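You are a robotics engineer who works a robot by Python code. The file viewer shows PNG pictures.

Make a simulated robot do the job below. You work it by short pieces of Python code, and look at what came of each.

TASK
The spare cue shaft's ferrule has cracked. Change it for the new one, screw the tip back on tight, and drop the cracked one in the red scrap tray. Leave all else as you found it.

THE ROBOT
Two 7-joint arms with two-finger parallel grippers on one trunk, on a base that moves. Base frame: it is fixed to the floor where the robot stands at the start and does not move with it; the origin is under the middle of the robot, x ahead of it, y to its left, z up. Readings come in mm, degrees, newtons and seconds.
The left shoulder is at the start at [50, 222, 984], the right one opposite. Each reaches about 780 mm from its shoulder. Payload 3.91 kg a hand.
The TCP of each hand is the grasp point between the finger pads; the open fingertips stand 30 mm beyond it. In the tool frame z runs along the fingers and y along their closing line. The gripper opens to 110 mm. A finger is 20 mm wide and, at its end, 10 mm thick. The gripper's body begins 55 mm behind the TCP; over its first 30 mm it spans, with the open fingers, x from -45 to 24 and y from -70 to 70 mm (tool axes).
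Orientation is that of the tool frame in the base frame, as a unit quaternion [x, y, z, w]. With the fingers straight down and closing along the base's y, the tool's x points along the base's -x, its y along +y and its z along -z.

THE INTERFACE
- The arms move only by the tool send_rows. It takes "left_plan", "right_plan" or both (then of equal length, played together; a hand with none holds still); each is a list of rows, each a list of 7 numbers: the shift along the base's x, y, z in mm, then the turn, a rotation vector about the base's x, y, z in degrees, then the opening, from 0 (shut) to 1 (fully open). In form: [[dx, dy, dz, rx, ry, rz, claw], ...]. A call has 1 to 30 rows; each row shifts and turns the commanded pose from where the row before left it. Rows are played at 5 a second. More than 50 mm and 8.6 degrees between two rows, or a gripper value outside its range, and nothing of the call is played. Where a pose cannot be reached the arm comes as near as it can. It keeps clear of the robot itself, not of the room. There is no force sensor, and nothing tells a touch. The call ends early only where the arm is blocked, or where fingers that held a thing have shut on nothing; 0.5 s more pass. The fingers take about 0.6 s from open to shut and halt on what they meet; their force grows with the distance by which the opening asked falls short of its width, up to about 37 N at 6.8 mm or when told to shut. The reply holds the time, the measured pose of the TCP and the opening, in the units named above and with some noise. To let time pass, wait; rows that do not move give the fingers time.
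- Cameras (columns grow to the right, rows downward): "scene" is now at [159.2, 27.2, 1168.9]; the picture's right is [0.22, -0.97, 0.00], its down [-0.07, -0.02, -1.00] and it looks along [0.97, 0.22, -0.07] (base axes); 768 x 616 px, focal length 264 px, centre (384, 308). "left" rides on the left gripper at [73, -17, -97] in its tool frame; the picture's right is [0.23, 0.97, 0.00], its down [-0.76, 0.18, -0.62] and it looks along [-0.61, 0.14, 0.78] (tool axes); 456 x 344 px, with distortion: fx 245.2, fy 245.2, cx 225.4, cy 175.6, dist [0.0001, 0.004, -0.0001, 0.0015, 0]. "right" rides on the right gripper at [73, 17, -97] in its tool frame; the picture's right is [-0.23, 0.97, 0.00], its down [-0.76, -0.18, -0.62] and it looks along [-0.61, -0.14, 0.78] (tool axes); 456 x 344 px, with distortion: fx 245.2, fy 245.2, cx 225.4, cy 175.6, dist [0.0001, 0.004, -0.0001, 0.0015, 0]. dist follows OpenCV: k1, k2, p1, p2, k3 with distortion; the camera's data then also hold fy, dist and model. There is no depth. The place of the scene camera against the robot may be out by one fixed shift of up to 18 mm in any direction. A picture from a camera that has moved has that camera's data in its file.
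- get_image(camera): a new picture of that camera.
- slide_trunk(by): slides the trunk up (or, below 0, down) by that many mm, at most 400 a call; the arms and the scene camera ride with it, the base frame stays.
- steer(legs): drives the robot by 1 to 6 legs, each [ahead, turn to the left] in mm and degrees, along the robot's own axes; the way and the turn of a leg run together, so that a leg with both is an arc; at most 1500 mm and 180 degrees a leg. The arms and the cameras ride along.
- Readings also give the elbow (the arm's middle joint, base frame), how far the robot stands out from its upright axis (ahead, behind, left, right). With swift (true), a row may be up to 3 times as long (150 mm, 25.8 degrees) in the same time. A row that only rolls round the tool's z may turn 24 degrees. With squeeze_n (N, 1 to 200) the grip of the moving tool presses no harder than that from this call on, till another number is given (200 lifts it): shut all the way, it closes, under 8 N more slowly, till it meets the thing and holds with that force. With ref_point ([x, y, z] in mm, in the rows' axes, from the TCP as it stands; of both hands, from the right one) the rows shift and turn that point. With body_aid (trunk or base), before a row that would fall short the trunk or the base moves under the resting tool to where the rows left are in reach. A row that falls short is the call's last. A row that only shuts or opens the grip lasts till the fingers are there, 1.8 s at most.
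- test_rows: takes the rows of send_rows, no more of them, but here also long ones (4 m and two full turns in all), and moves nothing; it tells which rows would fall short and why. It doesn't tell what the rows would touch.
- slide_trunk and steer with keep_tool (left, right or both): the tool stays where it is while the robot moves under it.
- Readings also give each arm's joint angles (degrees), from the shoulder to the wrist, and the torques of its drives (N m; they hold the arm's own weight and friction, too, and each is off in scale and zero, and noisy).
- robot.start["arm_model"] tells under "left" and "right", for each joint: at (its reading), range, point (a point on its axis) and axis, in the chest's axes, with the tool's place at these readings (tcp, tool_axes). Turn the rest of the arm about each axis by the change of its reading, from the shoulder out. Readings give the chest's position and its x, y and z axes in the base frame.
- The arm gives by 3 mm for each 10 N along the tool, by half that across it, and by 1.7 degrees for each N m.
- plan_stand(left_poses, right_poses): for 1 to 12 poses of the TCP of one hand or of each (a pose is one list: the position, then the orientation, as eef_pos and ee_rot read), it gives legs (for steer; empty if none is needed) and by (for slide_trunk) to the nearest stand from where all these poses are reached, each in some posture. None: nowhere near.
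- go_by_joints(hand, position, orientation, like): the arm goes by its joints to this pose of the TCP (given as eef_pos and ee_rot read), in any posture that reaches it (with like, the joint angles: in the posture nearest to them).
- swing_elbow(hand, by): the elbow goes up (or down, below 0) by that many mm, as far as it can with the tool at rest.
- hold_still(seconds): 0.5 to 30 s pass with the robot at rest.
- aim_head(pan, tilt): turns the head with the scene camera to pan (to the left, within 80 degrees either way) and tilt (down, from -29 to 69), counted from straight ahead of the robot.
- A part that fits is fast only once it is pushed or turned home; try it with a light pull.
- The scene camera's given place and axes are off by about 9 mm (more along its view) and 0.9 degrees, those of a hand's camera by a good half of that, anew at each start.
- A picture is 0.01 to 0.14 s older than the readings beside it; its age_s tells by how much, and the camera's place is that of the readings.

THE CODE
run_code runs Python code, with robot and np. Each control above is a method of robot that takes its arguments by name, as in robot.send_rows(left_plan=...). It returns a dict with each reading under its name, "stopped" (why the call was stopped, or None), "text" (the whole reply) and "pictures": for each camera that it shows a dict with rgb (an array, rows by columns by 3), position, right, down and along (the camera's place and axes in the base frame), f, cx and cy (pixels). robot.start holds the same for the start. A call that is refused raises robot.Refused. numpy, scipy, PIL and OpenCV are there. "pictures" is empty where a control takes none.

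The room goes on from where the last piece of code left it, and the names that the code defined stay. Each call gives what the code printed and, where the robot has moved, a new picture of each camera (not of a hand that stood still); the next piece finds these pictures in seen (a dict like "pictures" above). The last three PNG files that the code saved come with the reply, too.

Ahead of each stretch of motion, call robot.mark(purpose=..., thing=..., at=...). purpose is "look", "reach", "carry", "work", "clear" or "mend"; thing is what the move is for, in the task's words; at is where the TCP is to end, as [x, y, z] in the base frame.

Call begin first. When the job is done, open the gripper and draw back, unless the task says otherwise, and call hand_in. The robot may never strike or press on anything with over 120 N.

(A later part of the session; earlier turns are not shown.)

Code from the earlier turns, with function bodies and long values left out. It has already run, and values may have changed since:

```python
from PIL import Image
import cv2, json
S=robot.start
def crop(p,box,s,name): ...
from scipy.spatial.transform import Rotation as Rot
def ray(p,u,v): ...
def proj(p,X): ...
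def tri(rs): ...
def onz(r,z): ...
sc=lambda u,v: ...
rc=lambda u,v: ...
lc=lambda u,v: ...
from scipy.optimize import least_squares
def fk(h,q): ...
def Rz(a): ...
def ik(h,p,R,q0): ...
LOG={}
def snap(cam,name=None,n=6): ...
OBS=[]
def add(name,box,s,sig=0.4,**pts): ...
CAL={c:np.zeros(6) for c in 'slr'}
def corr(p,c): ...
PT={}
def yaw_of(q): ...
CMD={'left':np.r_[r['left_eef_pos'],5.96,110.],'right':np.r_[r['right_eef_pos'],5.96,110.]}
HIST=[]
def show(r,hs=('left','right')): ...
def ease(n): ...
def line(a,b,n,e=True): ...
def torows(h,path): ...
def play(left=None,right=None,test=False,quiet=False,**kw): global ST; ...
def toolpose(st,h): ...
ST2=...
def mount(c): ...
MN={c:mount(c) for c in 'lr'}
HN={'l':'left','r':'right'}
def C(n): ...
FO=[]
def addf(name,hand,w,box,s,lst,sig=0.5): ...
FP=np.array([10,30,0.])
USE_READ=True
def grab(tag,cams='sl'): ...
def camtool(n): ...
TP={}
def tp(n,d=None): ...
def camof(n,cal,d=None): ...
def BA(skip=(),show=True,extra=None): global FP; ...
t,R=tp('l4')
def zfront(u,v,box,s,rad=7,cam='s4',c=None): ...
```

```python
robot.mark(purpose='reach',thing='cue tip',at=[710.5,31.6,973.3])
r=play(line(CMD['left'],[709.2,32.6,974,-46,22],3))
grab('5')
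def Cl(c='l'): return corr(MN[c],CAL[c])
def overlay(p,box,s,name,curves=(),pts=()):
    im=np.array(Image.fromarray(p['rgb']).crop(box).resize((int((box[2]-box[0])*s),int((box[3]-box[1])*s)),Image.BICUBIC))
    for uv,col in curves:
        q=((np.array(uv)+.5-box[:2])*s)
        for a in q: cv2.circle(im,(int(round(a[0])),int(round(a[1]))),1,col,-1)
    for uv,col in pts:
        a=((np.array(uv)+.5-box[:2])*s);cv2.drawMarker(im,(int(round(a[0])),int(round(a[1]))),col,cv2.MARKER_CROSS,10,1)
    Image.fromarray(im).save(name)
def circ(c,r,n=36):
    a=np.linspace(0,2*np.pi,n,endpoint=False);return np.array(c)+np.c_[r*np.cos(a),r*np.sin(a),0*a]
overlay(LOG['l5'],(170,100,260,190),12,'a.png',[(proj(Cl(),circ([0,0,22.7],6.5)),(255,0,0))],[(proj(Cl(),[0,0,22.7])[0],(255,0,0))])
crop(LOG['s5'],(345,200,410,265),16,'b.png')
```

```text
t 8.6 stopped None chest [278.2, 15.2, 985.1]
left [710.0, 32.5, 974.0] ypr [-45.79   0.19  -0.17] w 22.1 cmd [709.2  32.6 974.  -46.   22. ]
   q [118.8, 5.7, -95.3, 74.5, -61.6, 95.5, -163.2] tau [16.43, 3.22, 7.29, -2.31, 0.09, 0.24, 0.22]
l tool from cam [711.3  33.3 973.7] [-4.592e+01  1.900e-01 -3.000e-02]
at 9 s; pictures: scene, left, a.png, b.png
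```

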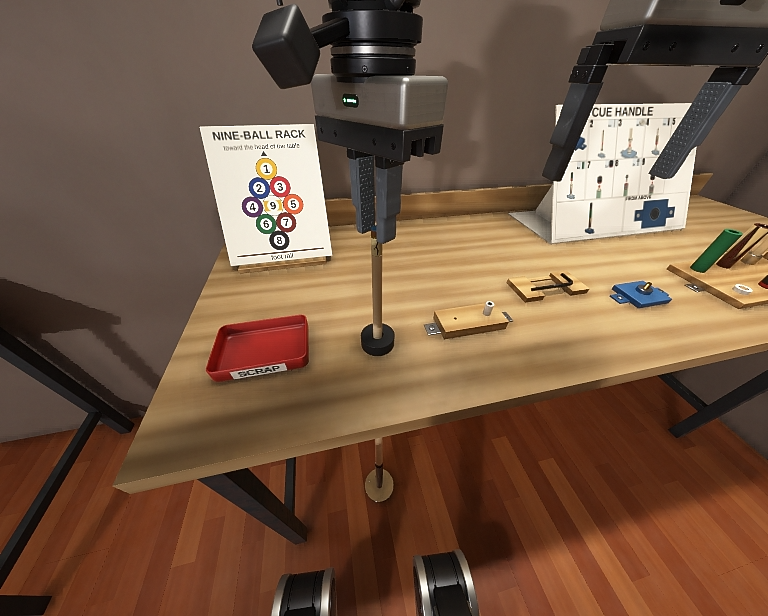

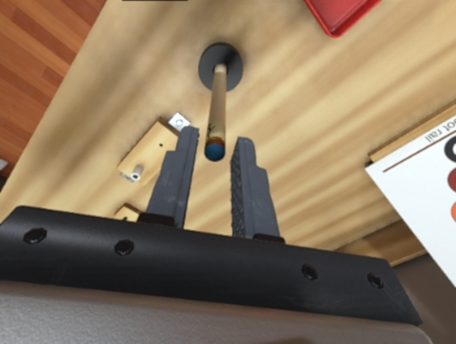

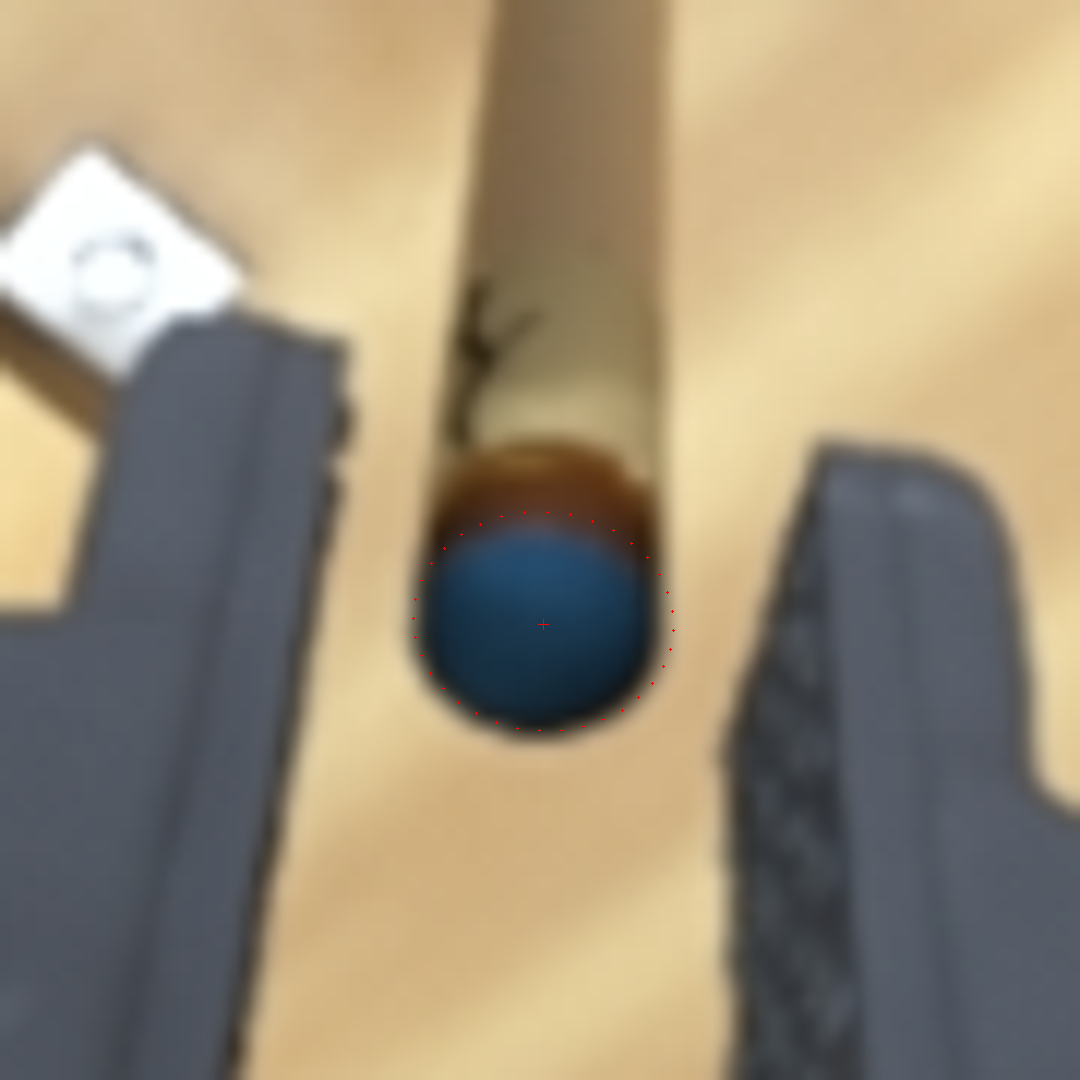

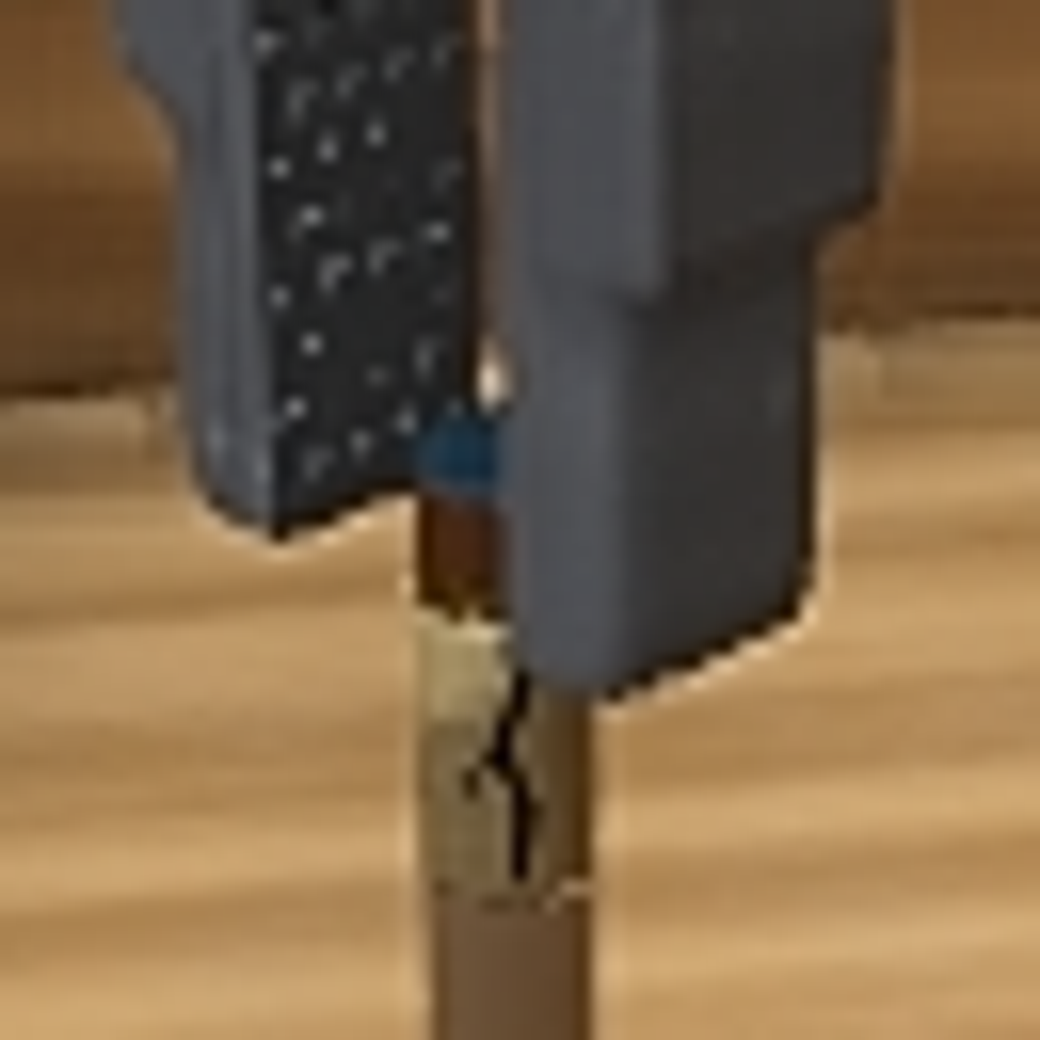

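```python
robot.mark(purpose='work',thing='cue tip',at=[710.5,31.6,974])
c=CMD['left'].copy();c[4]=0
path=[c]+line(c,c+[0,0,0.3,136,0],6,e=False)
r=play(path)
grab('6')
def tipview(tag,z=22.7):
    overlay(LOG['l'+tag],(170,100,260,190),10,'a.png',[(proj(Cl(),circ([0,0,z],6.5)),(255,0,0))],[(proj(Cl(),[0,0,z])[0],(255,0,0))])
    crop(LOG['s'+tag],(345,195,410,270),12,'b.png')
    a=Image.open('a.png');b=Image.open('b.png');im=Image.new('RGB',(a.width+b.width,900));im.paste(a,(0,0));im.paste(b,(a.width,0));im.save('a.png')
    import os;os.remove('b.png')
tipview('6')
```

```text
t 10.7 stopped None chest [277.9, 15.1, 983.9]
left [711.2, 31.2, 974.6] ypr [ 9.065e+01  8.000e-02 -2.400e-01] w 11.2 cmd [709.2  32.6 974.3  90.    0. ]
   q [132.6, 1.9, -115.4, 74.4, -42.5, 83.9, -35.5] tau [15.32, 4.54, 4.54, -3.82, 0.21, 1.32, 0.27]
l tool from cam [712.3  32.8 974. ] [ 9.06e+01 -1.00e-02 -1.50e-01]
at 11 s; pictures: scene, left, a.png
```

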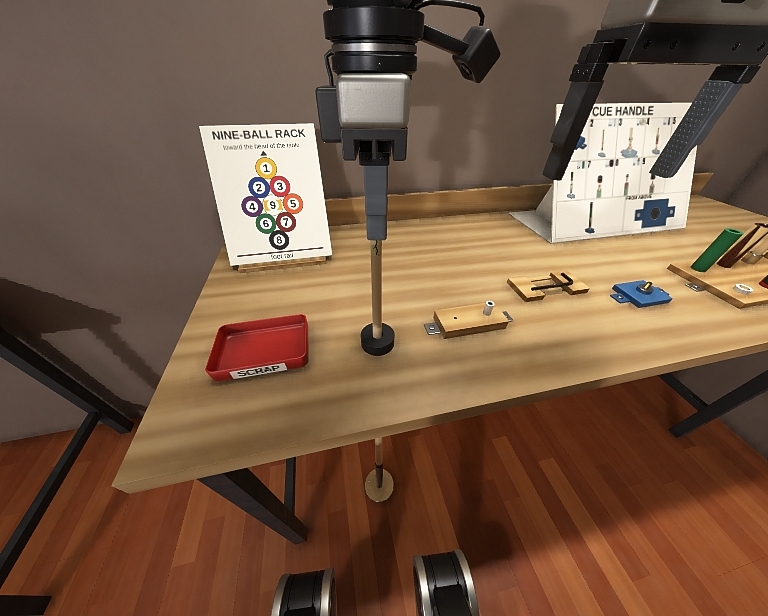

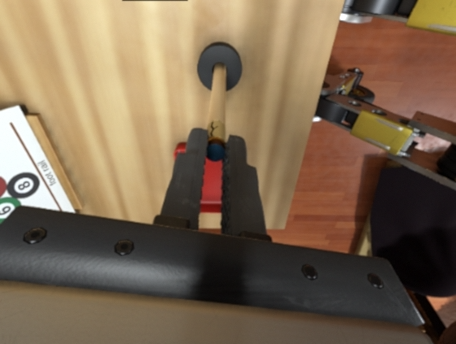

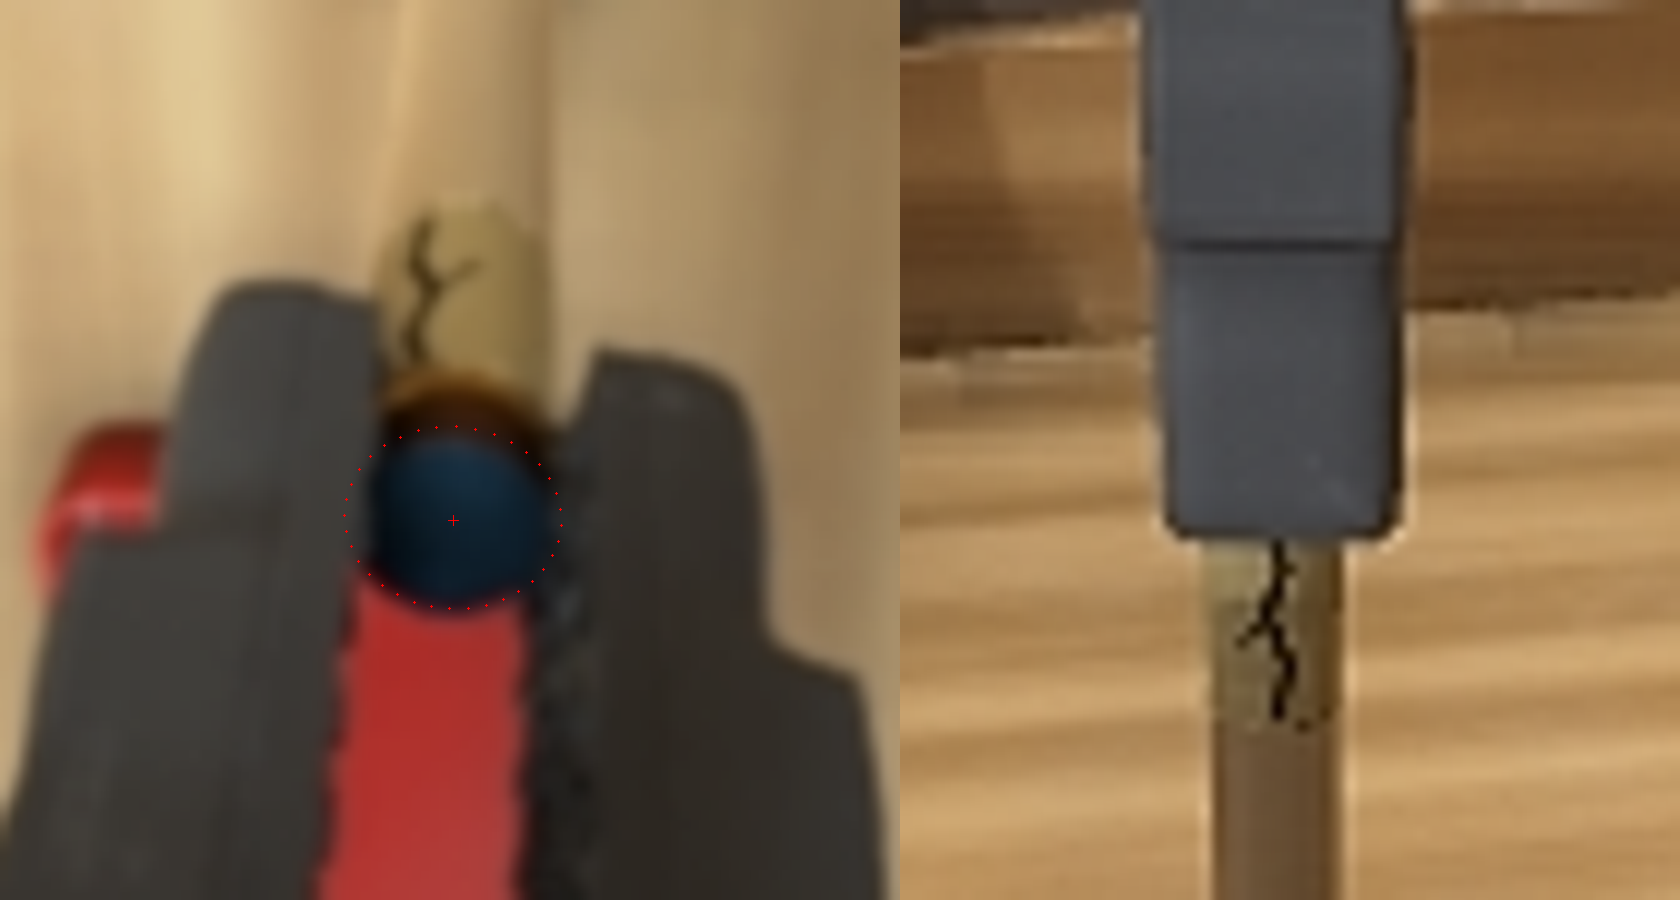

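```python
print([l for l in r['text'].split('\n') if 'allow' in l or 'elbow' in l])
robot.mark(purpose='work',thing='cue tip',at=[710.5,31.6,976])
c=CMD['left'].copy()
r=play(line(c,c+[0,0,1.2,190,0],8,e=False))
print([l for l in r['text'].split('\n') if 'allow' in l or 'elbow' in l])
grab('7');tipview('7')
```

```text
['left_elbow: [527.8, 253.9, 1179.9]', 'right_elbow: [533.5, -389.3, 1132.5]', "left joints allow a turn about the tool's z of: [150.0, -230.0]"]
t 12.6 stopped None chest [277.9, 15.5, 983.8]
left [711.3, 32.4, 974.7] ypr [-79.86  -0.23   0.1 ] w 11.2 cmd [709.2  32.6 975.5 280.    0. ]
   q [142.4, -4.6, -131.0, 74.4, -25.6, 77.3, 144.0] tau [15.74, 5.36, 4.39, -5.9, 0.46, -0.14, 0.29]
['left_elbow: [497.7, 220.6, 1209.5]', 'right_elbow: [533.5, -389.3, 1132.5]', "left joints allow a turn about the tool's z of: [340.0, -40.0]"]
l tool from cam [711.   32.7 975.7] [-79.86  -0.28   0.14]
at 13 s; pictures: scene, left, a.png
```

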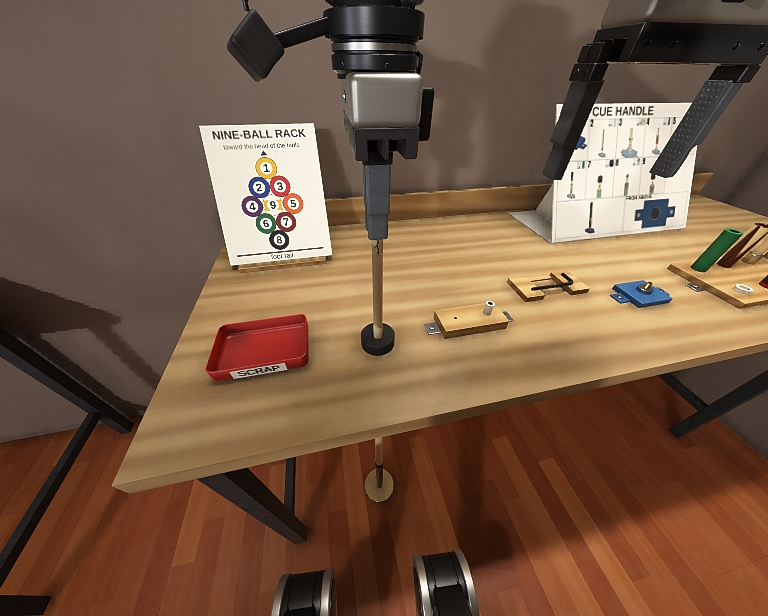

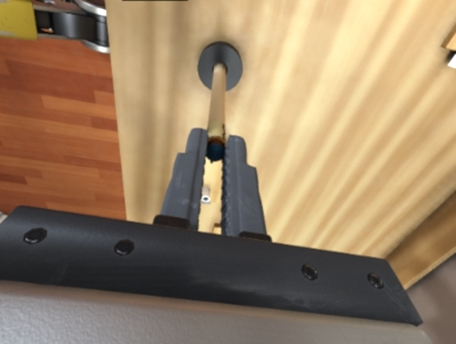

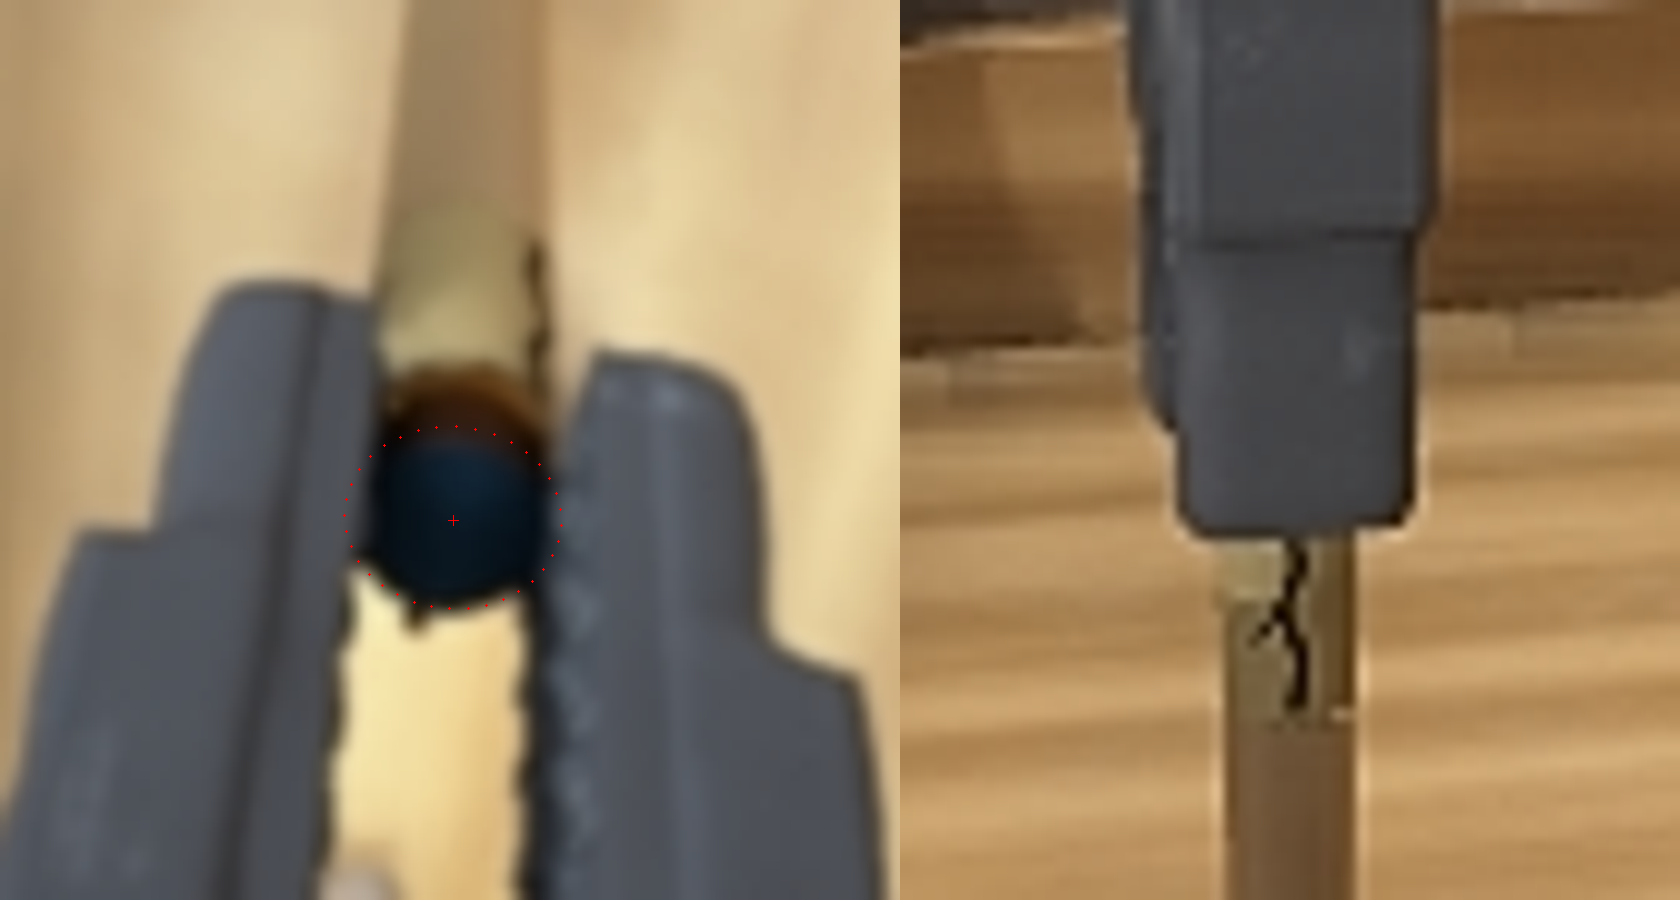

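```python
robot.mark(purpose='work',thing='cue tip',at=[710.5,31.6,979])
c=CMD['left'].copy()
r=play(line(c,c+[0,0,3.0,16,0],2,e=False))
grab('8');tipview('8')
```

```text
t 13.4 stopped None chest [278.1, 15.3, 983.7]
left [711.1, 32.6, 974.8] ypr [-63.76  -0.22   0.13] w 11.2 cmd [709.2  32.6 978.5 296.    0. ]
   q [144.3, -6.2, -134.1, 74.4, -21.9, 76.4, 157.8] tau [17.81, 7.5, 4.33, -8.65, 0.28, 0.16, 0.28]
l tool from cam [709.7  32.3 975. ] [-63.83  -0.11   0.18]
at 13 s; pictures: scene, left, a.png
```

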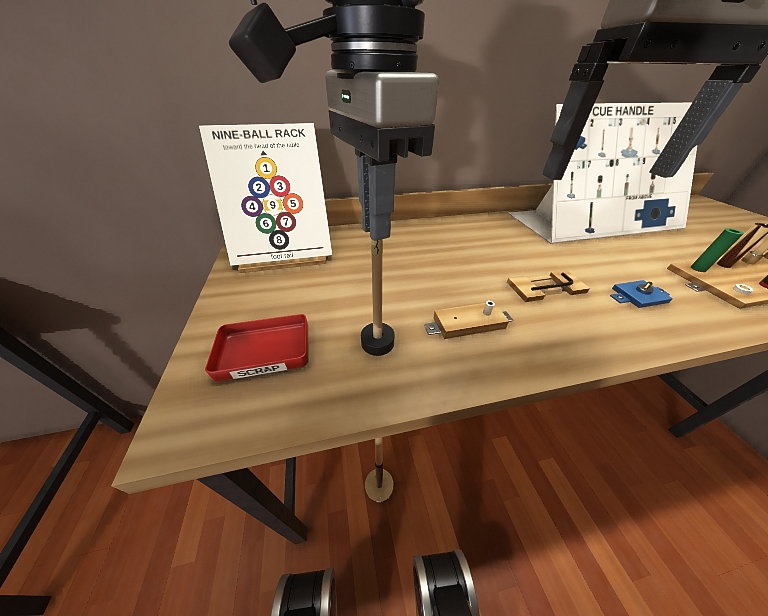

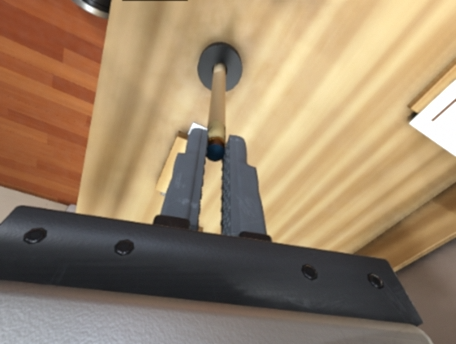

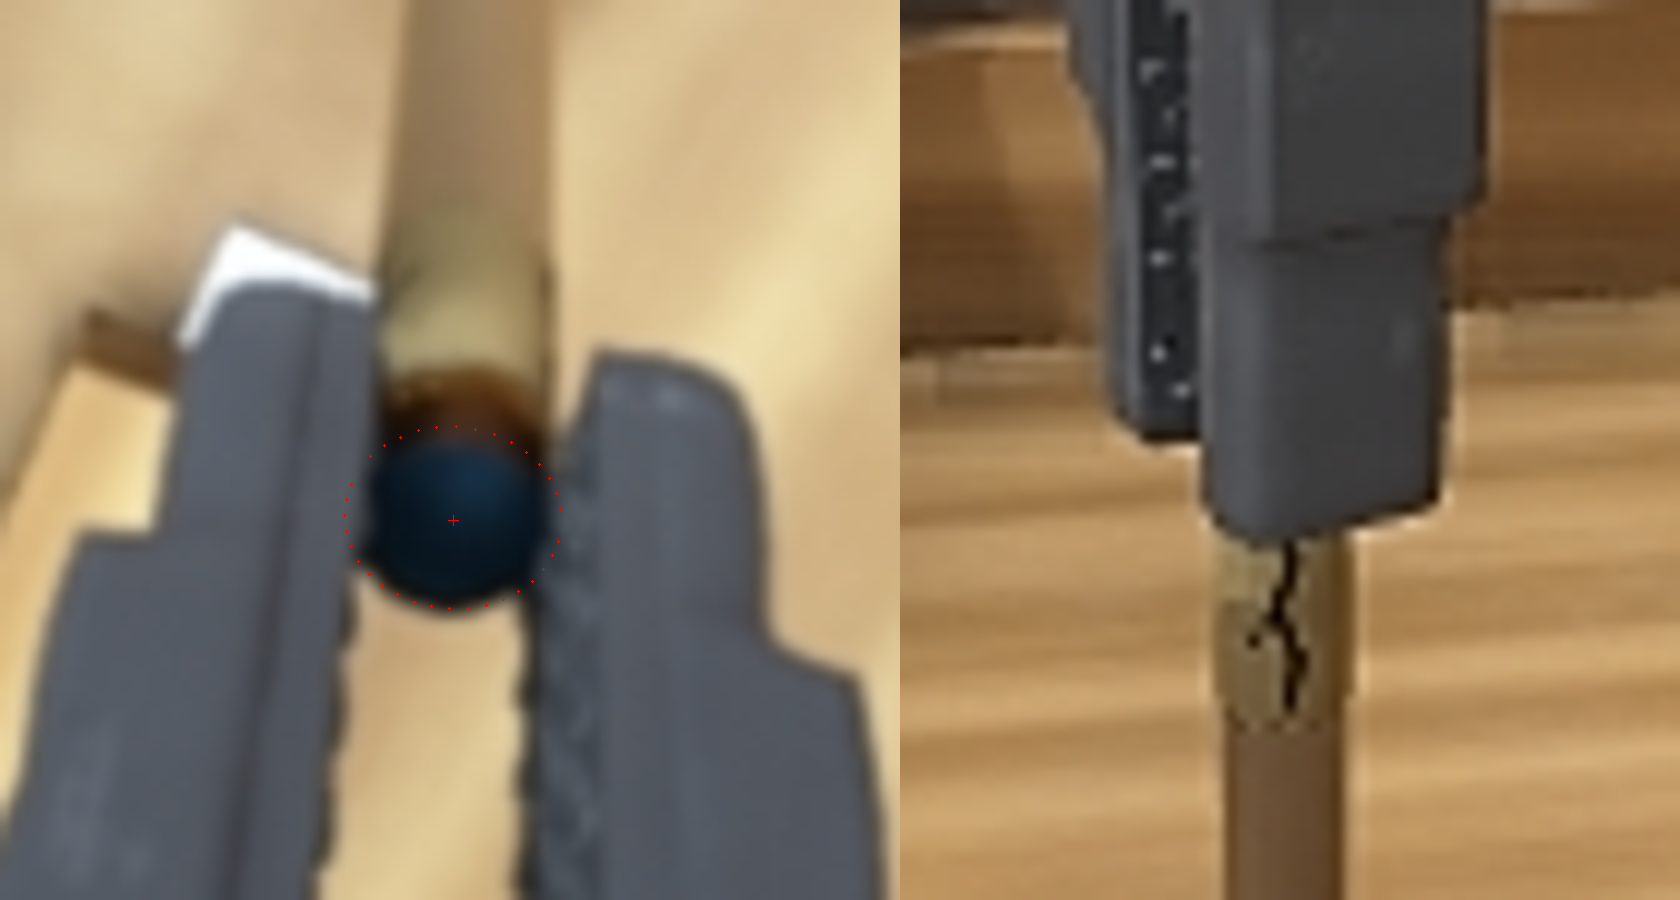

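```python
robot.mark(purpose='work',thing='cue tip',at=[710.5,31.6,975])
c=CMD['left'].copy();c[2]=974.9
c2=c.copy();c2[4]=24
path=[c,c2]+line(c2,c2+[0,0,0,-336,0],14,e=False)
r=play(path)
grab('9');tipview('9')
```

```text
t 17.1 stopped None chest [277.7, 15.2, 983.8]
left [710.8, 31.9, 974.5] ypr [-39.99   0.    -0.  ] w 24.2 cmd [709.2  32.6 974.9 -40.   24. ]
   q [111.4, 5.4, -84.3, 74.2, -71.1, 102.9, -154.1] tau [16.19, 1.7, 7.24, -1.42, 0.02, 0.24, 0.26]
l tool from cam [711.3  32.4 973.9] [-40.07   0.08   0.16]
at 17 s; pictures: scene, left, a.png
```

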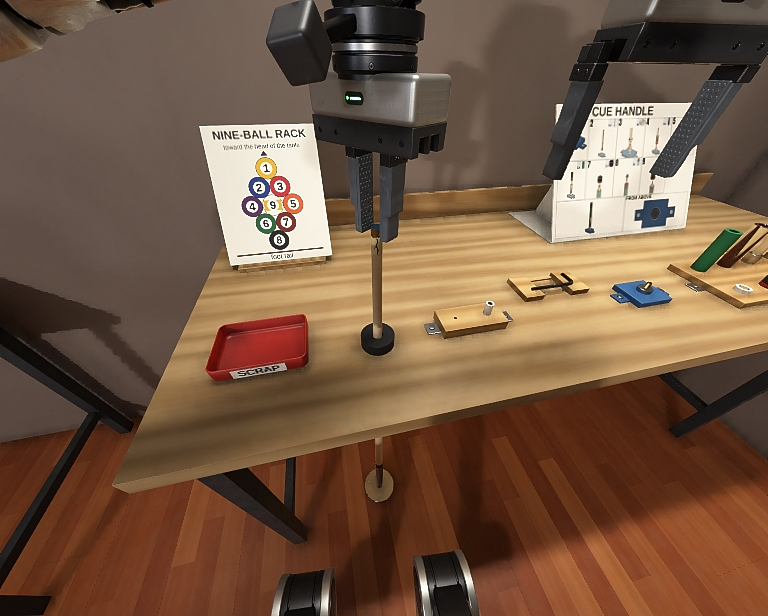

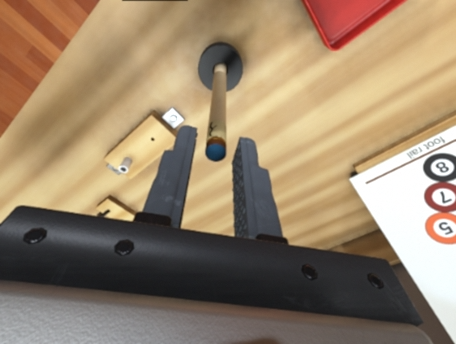

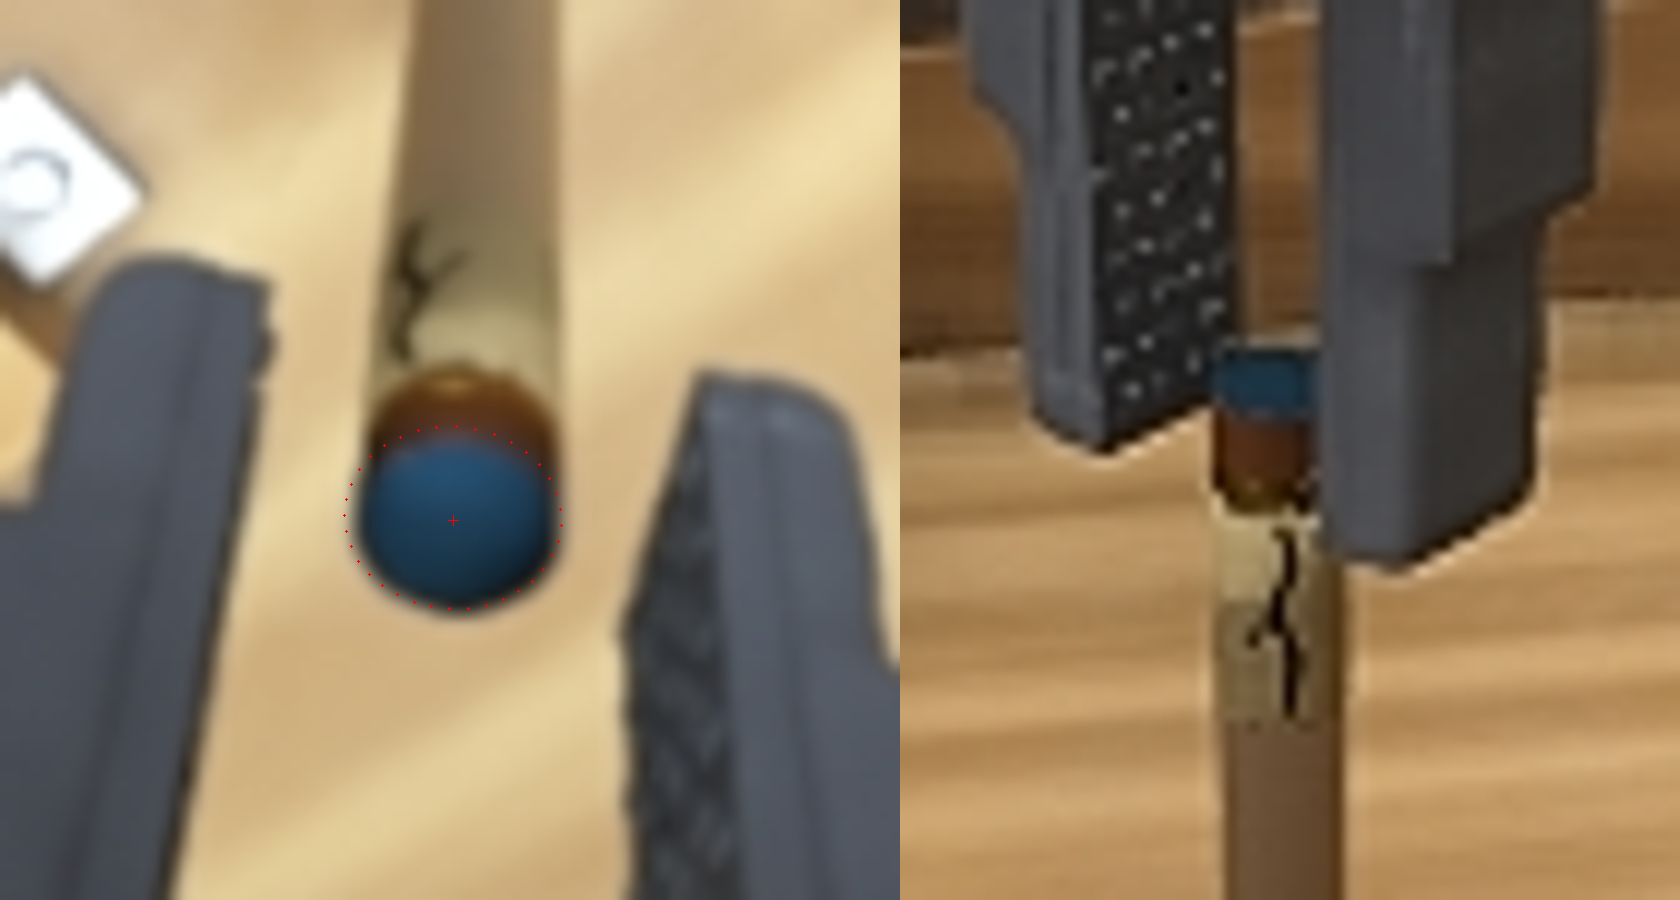

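```python
robot.mark(purpose='work',thing='cue tip',at=[710.5,31.6,978])
c=CMD['left'].copy();c[4]=0
r=play([c]+line(c,c+[0,0,2.6,168,0],8,e=False))
lag=CMD['left'][2]-r['left_eef_pos'][2];print('lag',lag)
if lag>1.3:
    c=CMD['left'].copy()
    r=play(line(c,c+[0,0,0.5,167,0],7,e=False))
    lag=CMD['left'][2]-r['left_eef_pos'][2];print('lag',lag)
grab('10');tipview('10')
```

```text
t 19.6 stopped None chest [278.2, 15.1, 983.7]
left [710.0, 32.0, 974.1] ypr [ 1.283e+02 -1.100e-01 -3.100e-01] w 11.2 cmd [709.2  32.6 977.5 128.    0. ]
   q [124.3, 4.9, -102.8, 74.4, -54.7, 90.8, 8.1] tau [18.13, 4.62, 8.01, -3.38, 0.41, 0.82, 0.28]
lag 3.3999999999999773
t 21.4 stopped None chest [279.0, 14.1, 981.5]
left [710.1, 32.5, 973.4] ypr [-64.68  -0.19  -0.12] w 11.2 cmd [709.2  32.6 978.  295.    0. ]
   q [144.0, -5.7, -133.4, 74.5, -22.5, 76.4, 157.3] tau [16.71, 6.6, 4.26, -7.73, 0.26, 0.15, 0.29]
lag 4.600000000000023
l tool from cam [712.   33.1 975.3] [-64.72  -0.08  -0.15]
at 21 s; pictures: scene, left, a.png
```

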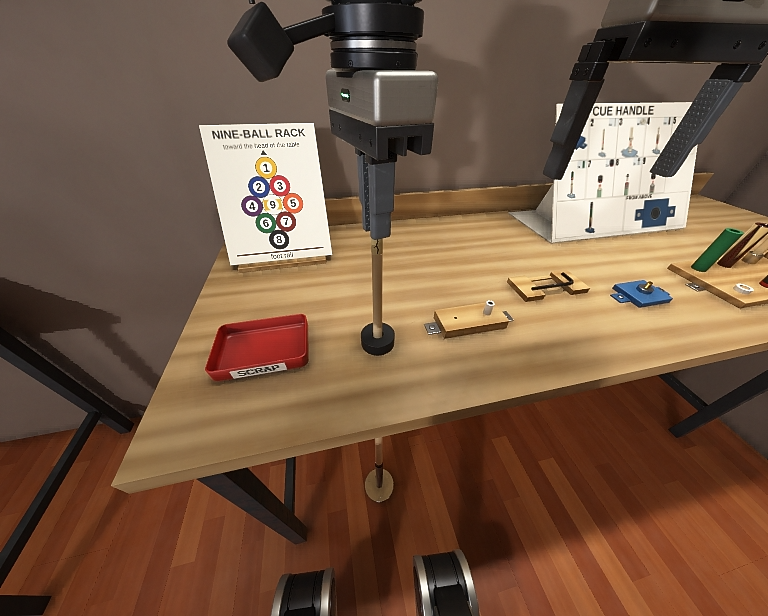

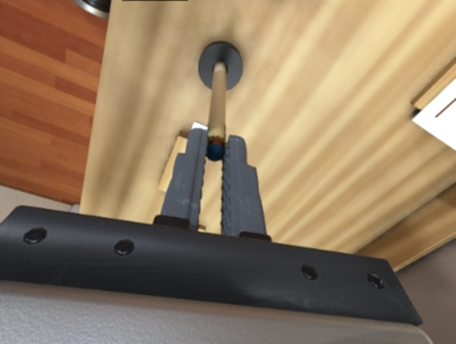

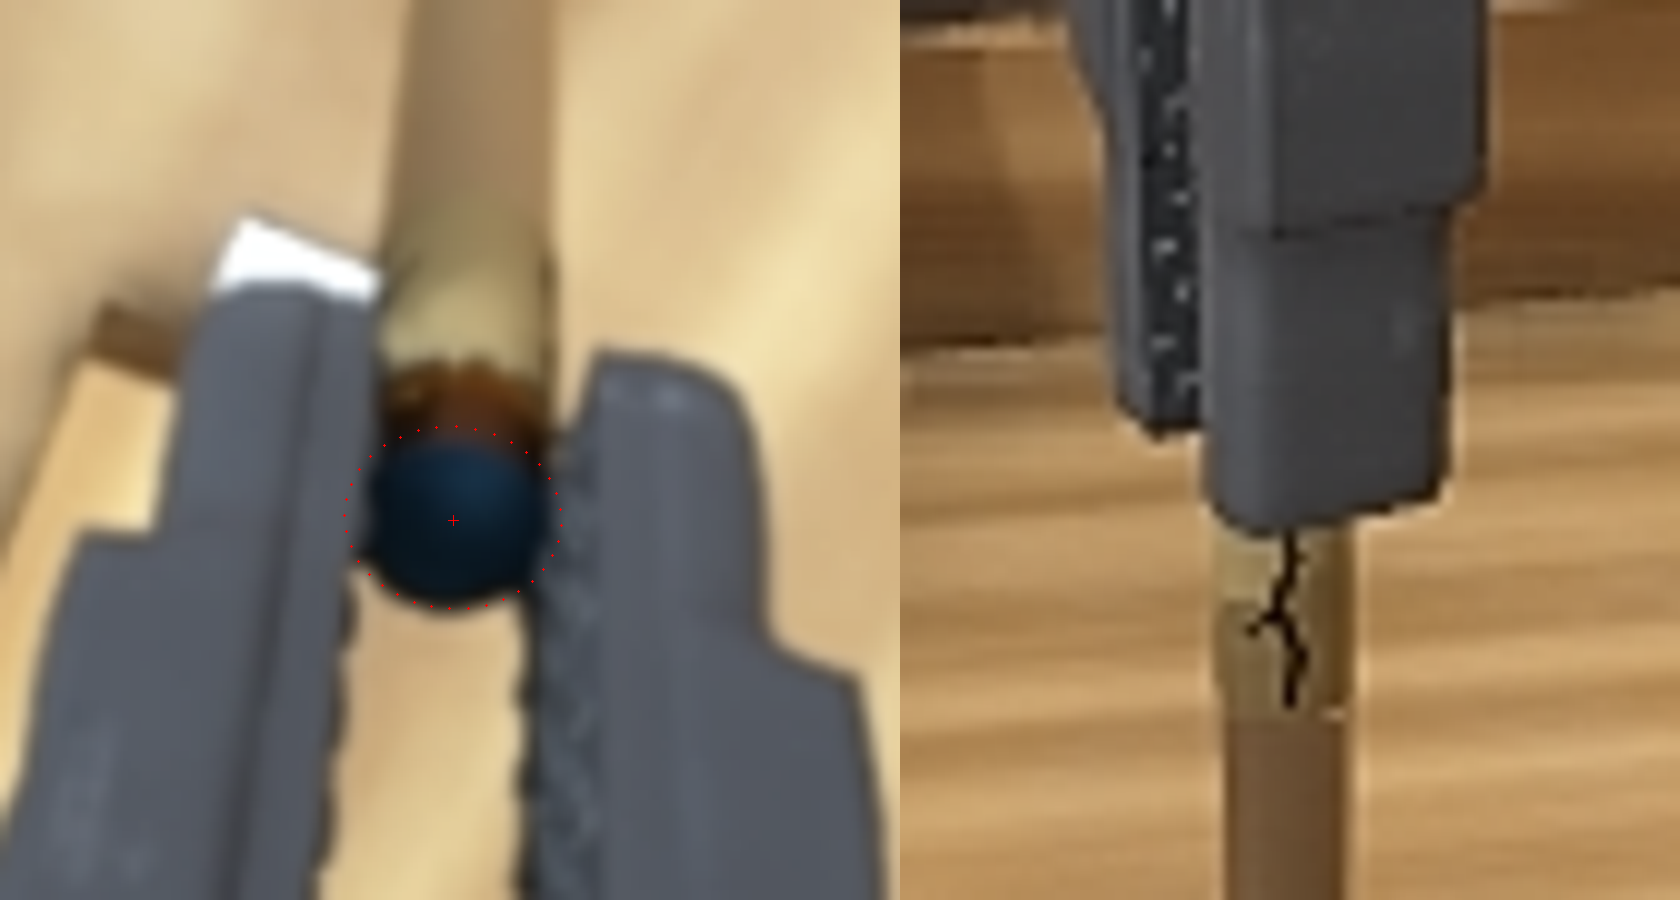

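```python
def fkz(st,h='left'): return fk(h,st[h+'_joint angles'])[0].round(1)
for cm,st in HIST: print(cm['left'].round(1),fkz(st),np.round(np.array(st['left_eef_pos'])-st['chest position'],1))
robot.mark(purpose='work',thing='cue tip',at=[710.5,31.6,979])
c=CMD['left'].copy();c[2]=975.7
c2=c.copy();c2[4]=24
r=play([c,c2]+line(c2,c2+[0,0,0,-335,0],14,e=False));print(fkz(r))
grab('11')
c=CMD['left'].copy();c[4]=0
r=play([c]+line(c,c+[0,0,2.8,168,0],8,e=False));print(fkz(r))
grab('12');tipview('11');Image.open('a.png').save('c.png');tipview('12')
```

```text
[ 709.   90. 1020.  -38.   45.] [437.   26.9  35.5] [431.7  73.2  34. ]
[710.5  32.  995.  -46.   30. ] [433.1 -29.8  10.4] [433.7  15.7  10.3]
[709.2  32.6 974.  -46.   22. ] [431.3 -28.3 -10.9] [431.8  17.3 -11.1]
[709.2  32.6 974.3  90.    0. ] [431.1 -29.2  -9.5] [433.3  16.1  -9.3]
[709.2  32.6 975.5 280.    0. ] [431.3 -28.7  -9.5] [433.4  16.9  -9.1]
[709.2  32.6 978.5 296.    0. ] [431.3 -28.2  -8.7] [433.   17.3  -8.9]
[709.2  32.6 974.9 -40.   24. ] [431.  -29.1  -9.5] [433.1  16.7  -9.3]
[709.2  32.6 977.5 128.    0. ] [431.5 -28.8  -8.3] [431.8  16.9  -9.6]
[709.2  32.6 978.  295.    0. ] [431.1 -28.7  -8. ] [431.1  18.4  -8.1]
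t 25.2 stopped None chest [277.9, 14.8, 983.7]
left [710.3, 32.6, 973.7] ypr [-39.99   0.08  -0.22] w 24.2 cmd [709.2  32.6 975.7 -40.   24. ]
   q [110.3, 5.5, -82.8, 74.2, -72.3, 103.8, -153.9] tau [15.73, 2.53, 7.37, -0.33, 0.25, 0.01, 0.19]
[431.7 -28.2  -9.6]
l tool from cam [711.7  33.2 975.6] [-40.05   0.1   -0.17]
t 27.6 stopped None chest [278.6, 13.9, 983.0]
left [710.2, 32.0, 973.8] ypr [127.95  -0.16  -0.2 ] w 11.4 cmd [709.2  32.6 978.5 128.    0. ]
   q [124.3, 4.9, -102.7, 74.5, -54.8, 91.0, 8.1] tau [19.26, 5.35, 8.67, -3.82, 0.47, 0.75, 0.32]
[430.9 -28.5  -8.2]
l tool from cam [710.8  32.  975. ] [128.17  -0.18  -0.22]
at 28 s; pictures: scene, left, c.png, a.png
```

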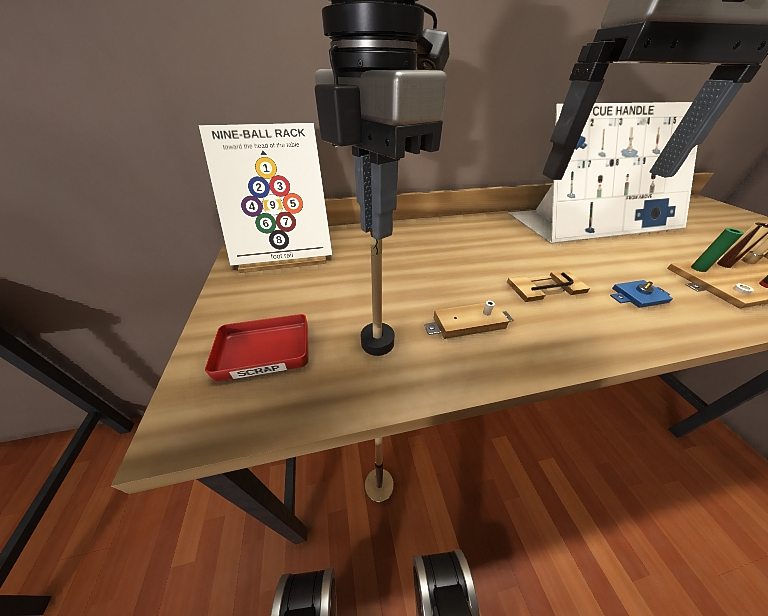

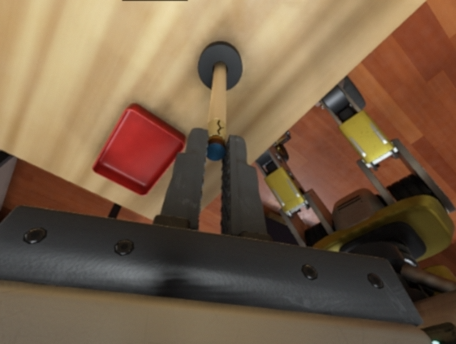

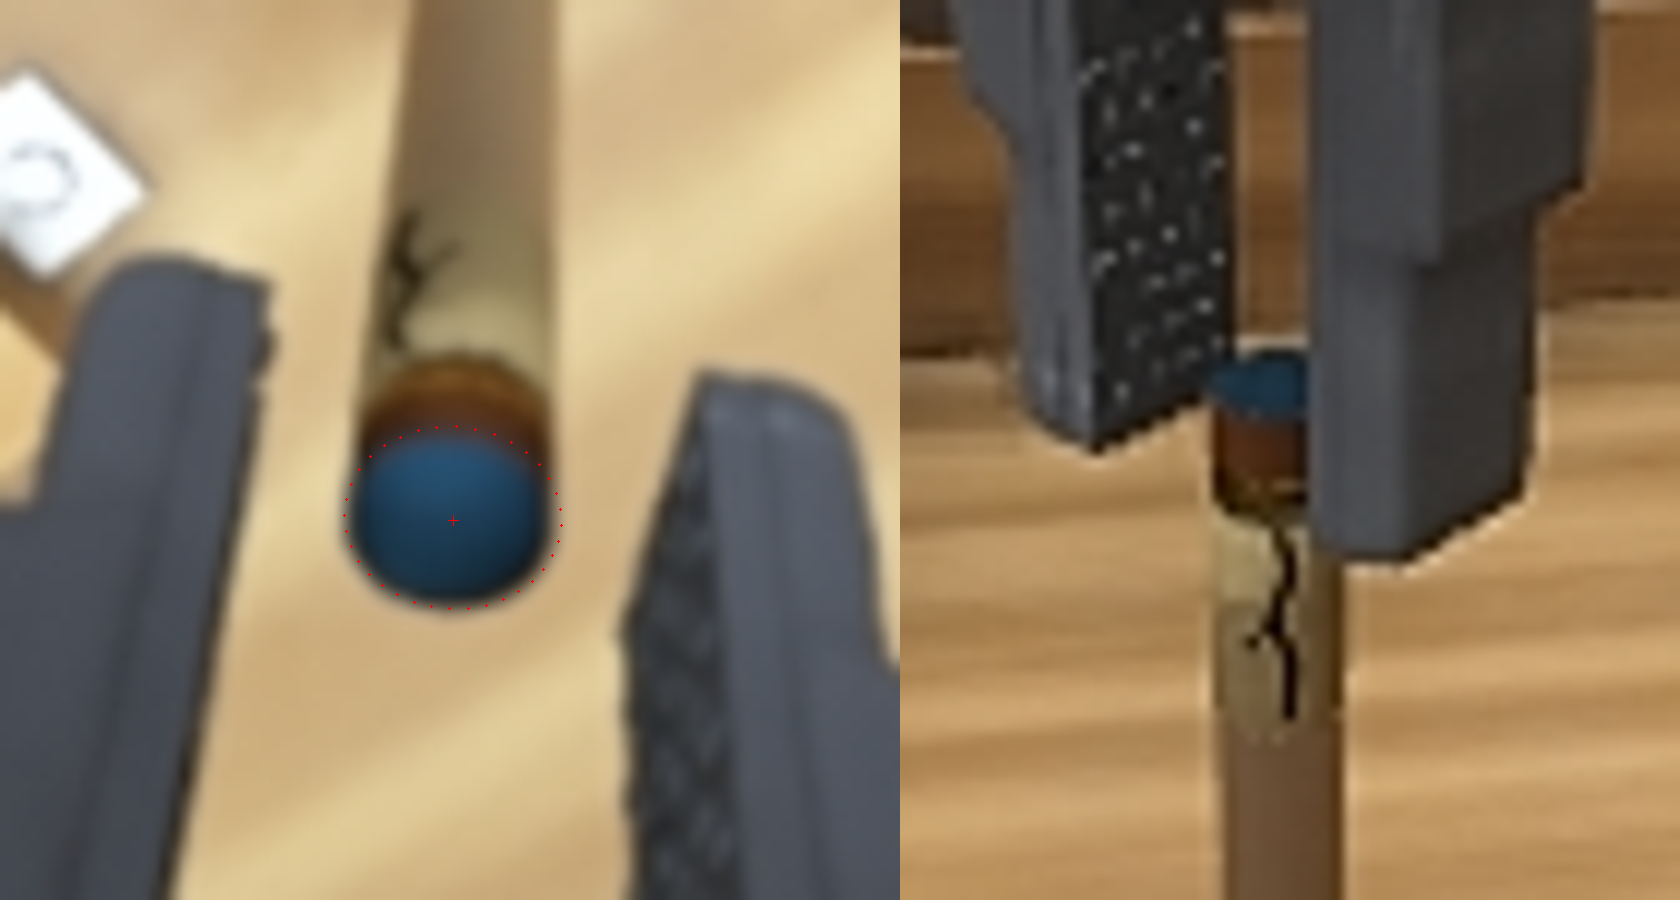

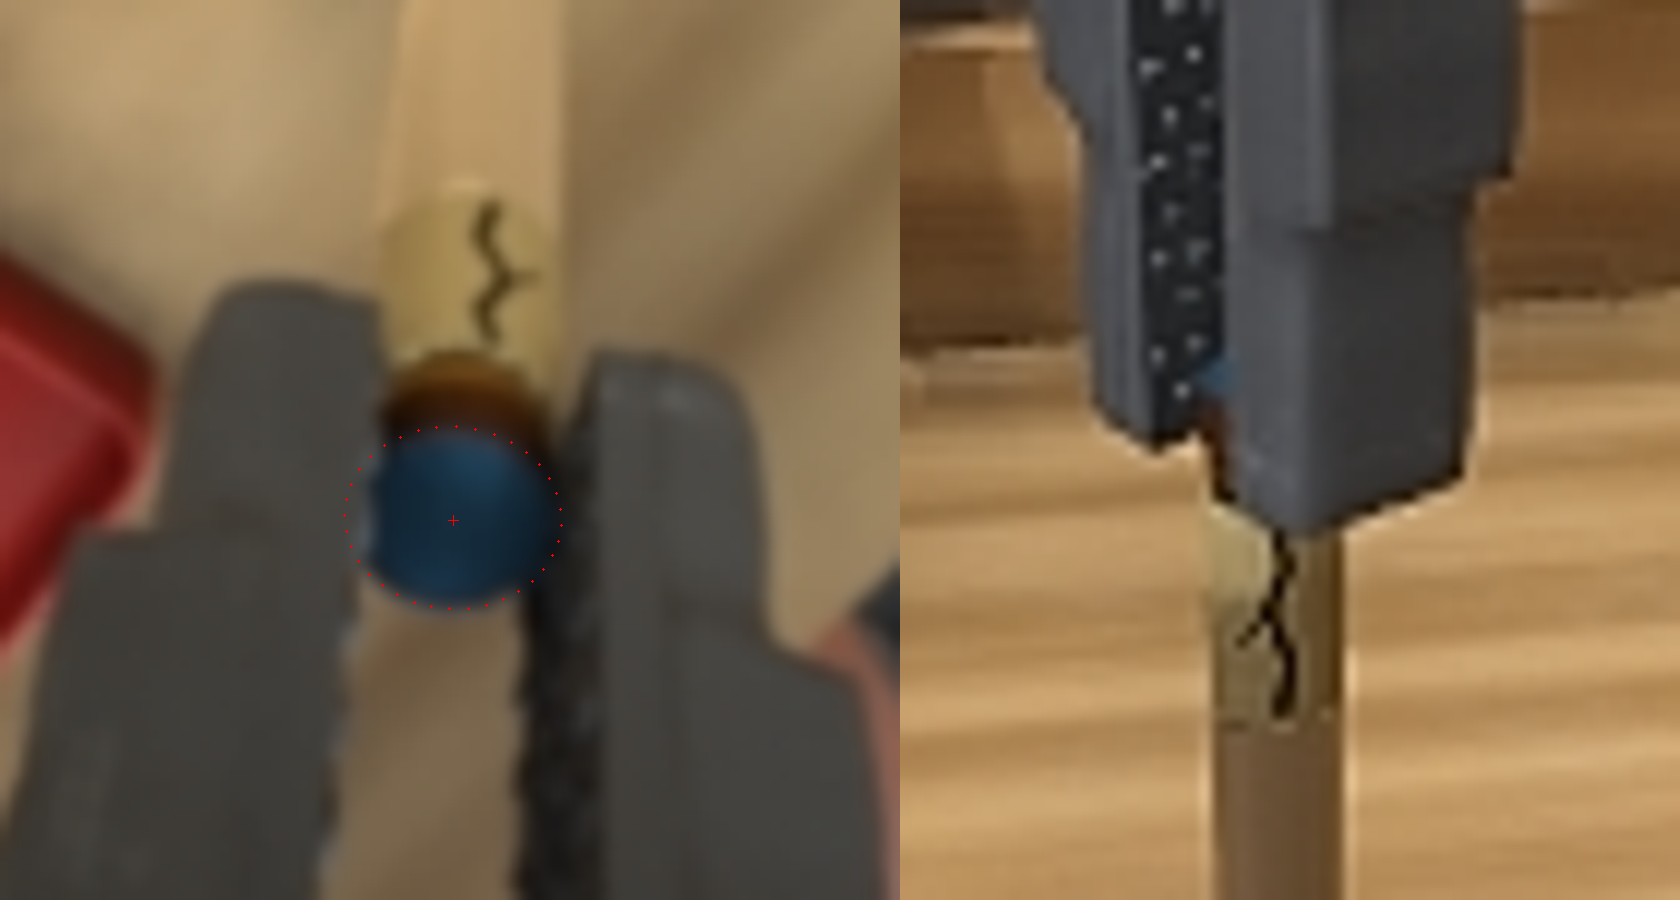

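```python
def strip(names,box,s,out,gamma=1):
    ims=[Image.fromarray((255*(LOG[n]['f32']/255)**gamma).astype(np.uint8)).crop(box).resize(((box[2]-box[0])*s,(box[3]-box[1])*s),Image.LANCZOS) for n in names]
    im=Image.new('RGB',(sum(i.width for i in ims),ims[0].height));x=0
    for i in ims: im.paste(i,(x,0));x+=i.width
    im.save(out)
strip(['l5','l9','l11','l12'],(202,116,230,165),16,'a.png',0.8)
strip(['s3','s4','s5','s9','s11','s12'],(368,220,386,260),18,'b.png',0.7)
```

```text
at 28 s; pictures: a.png, b.png
```

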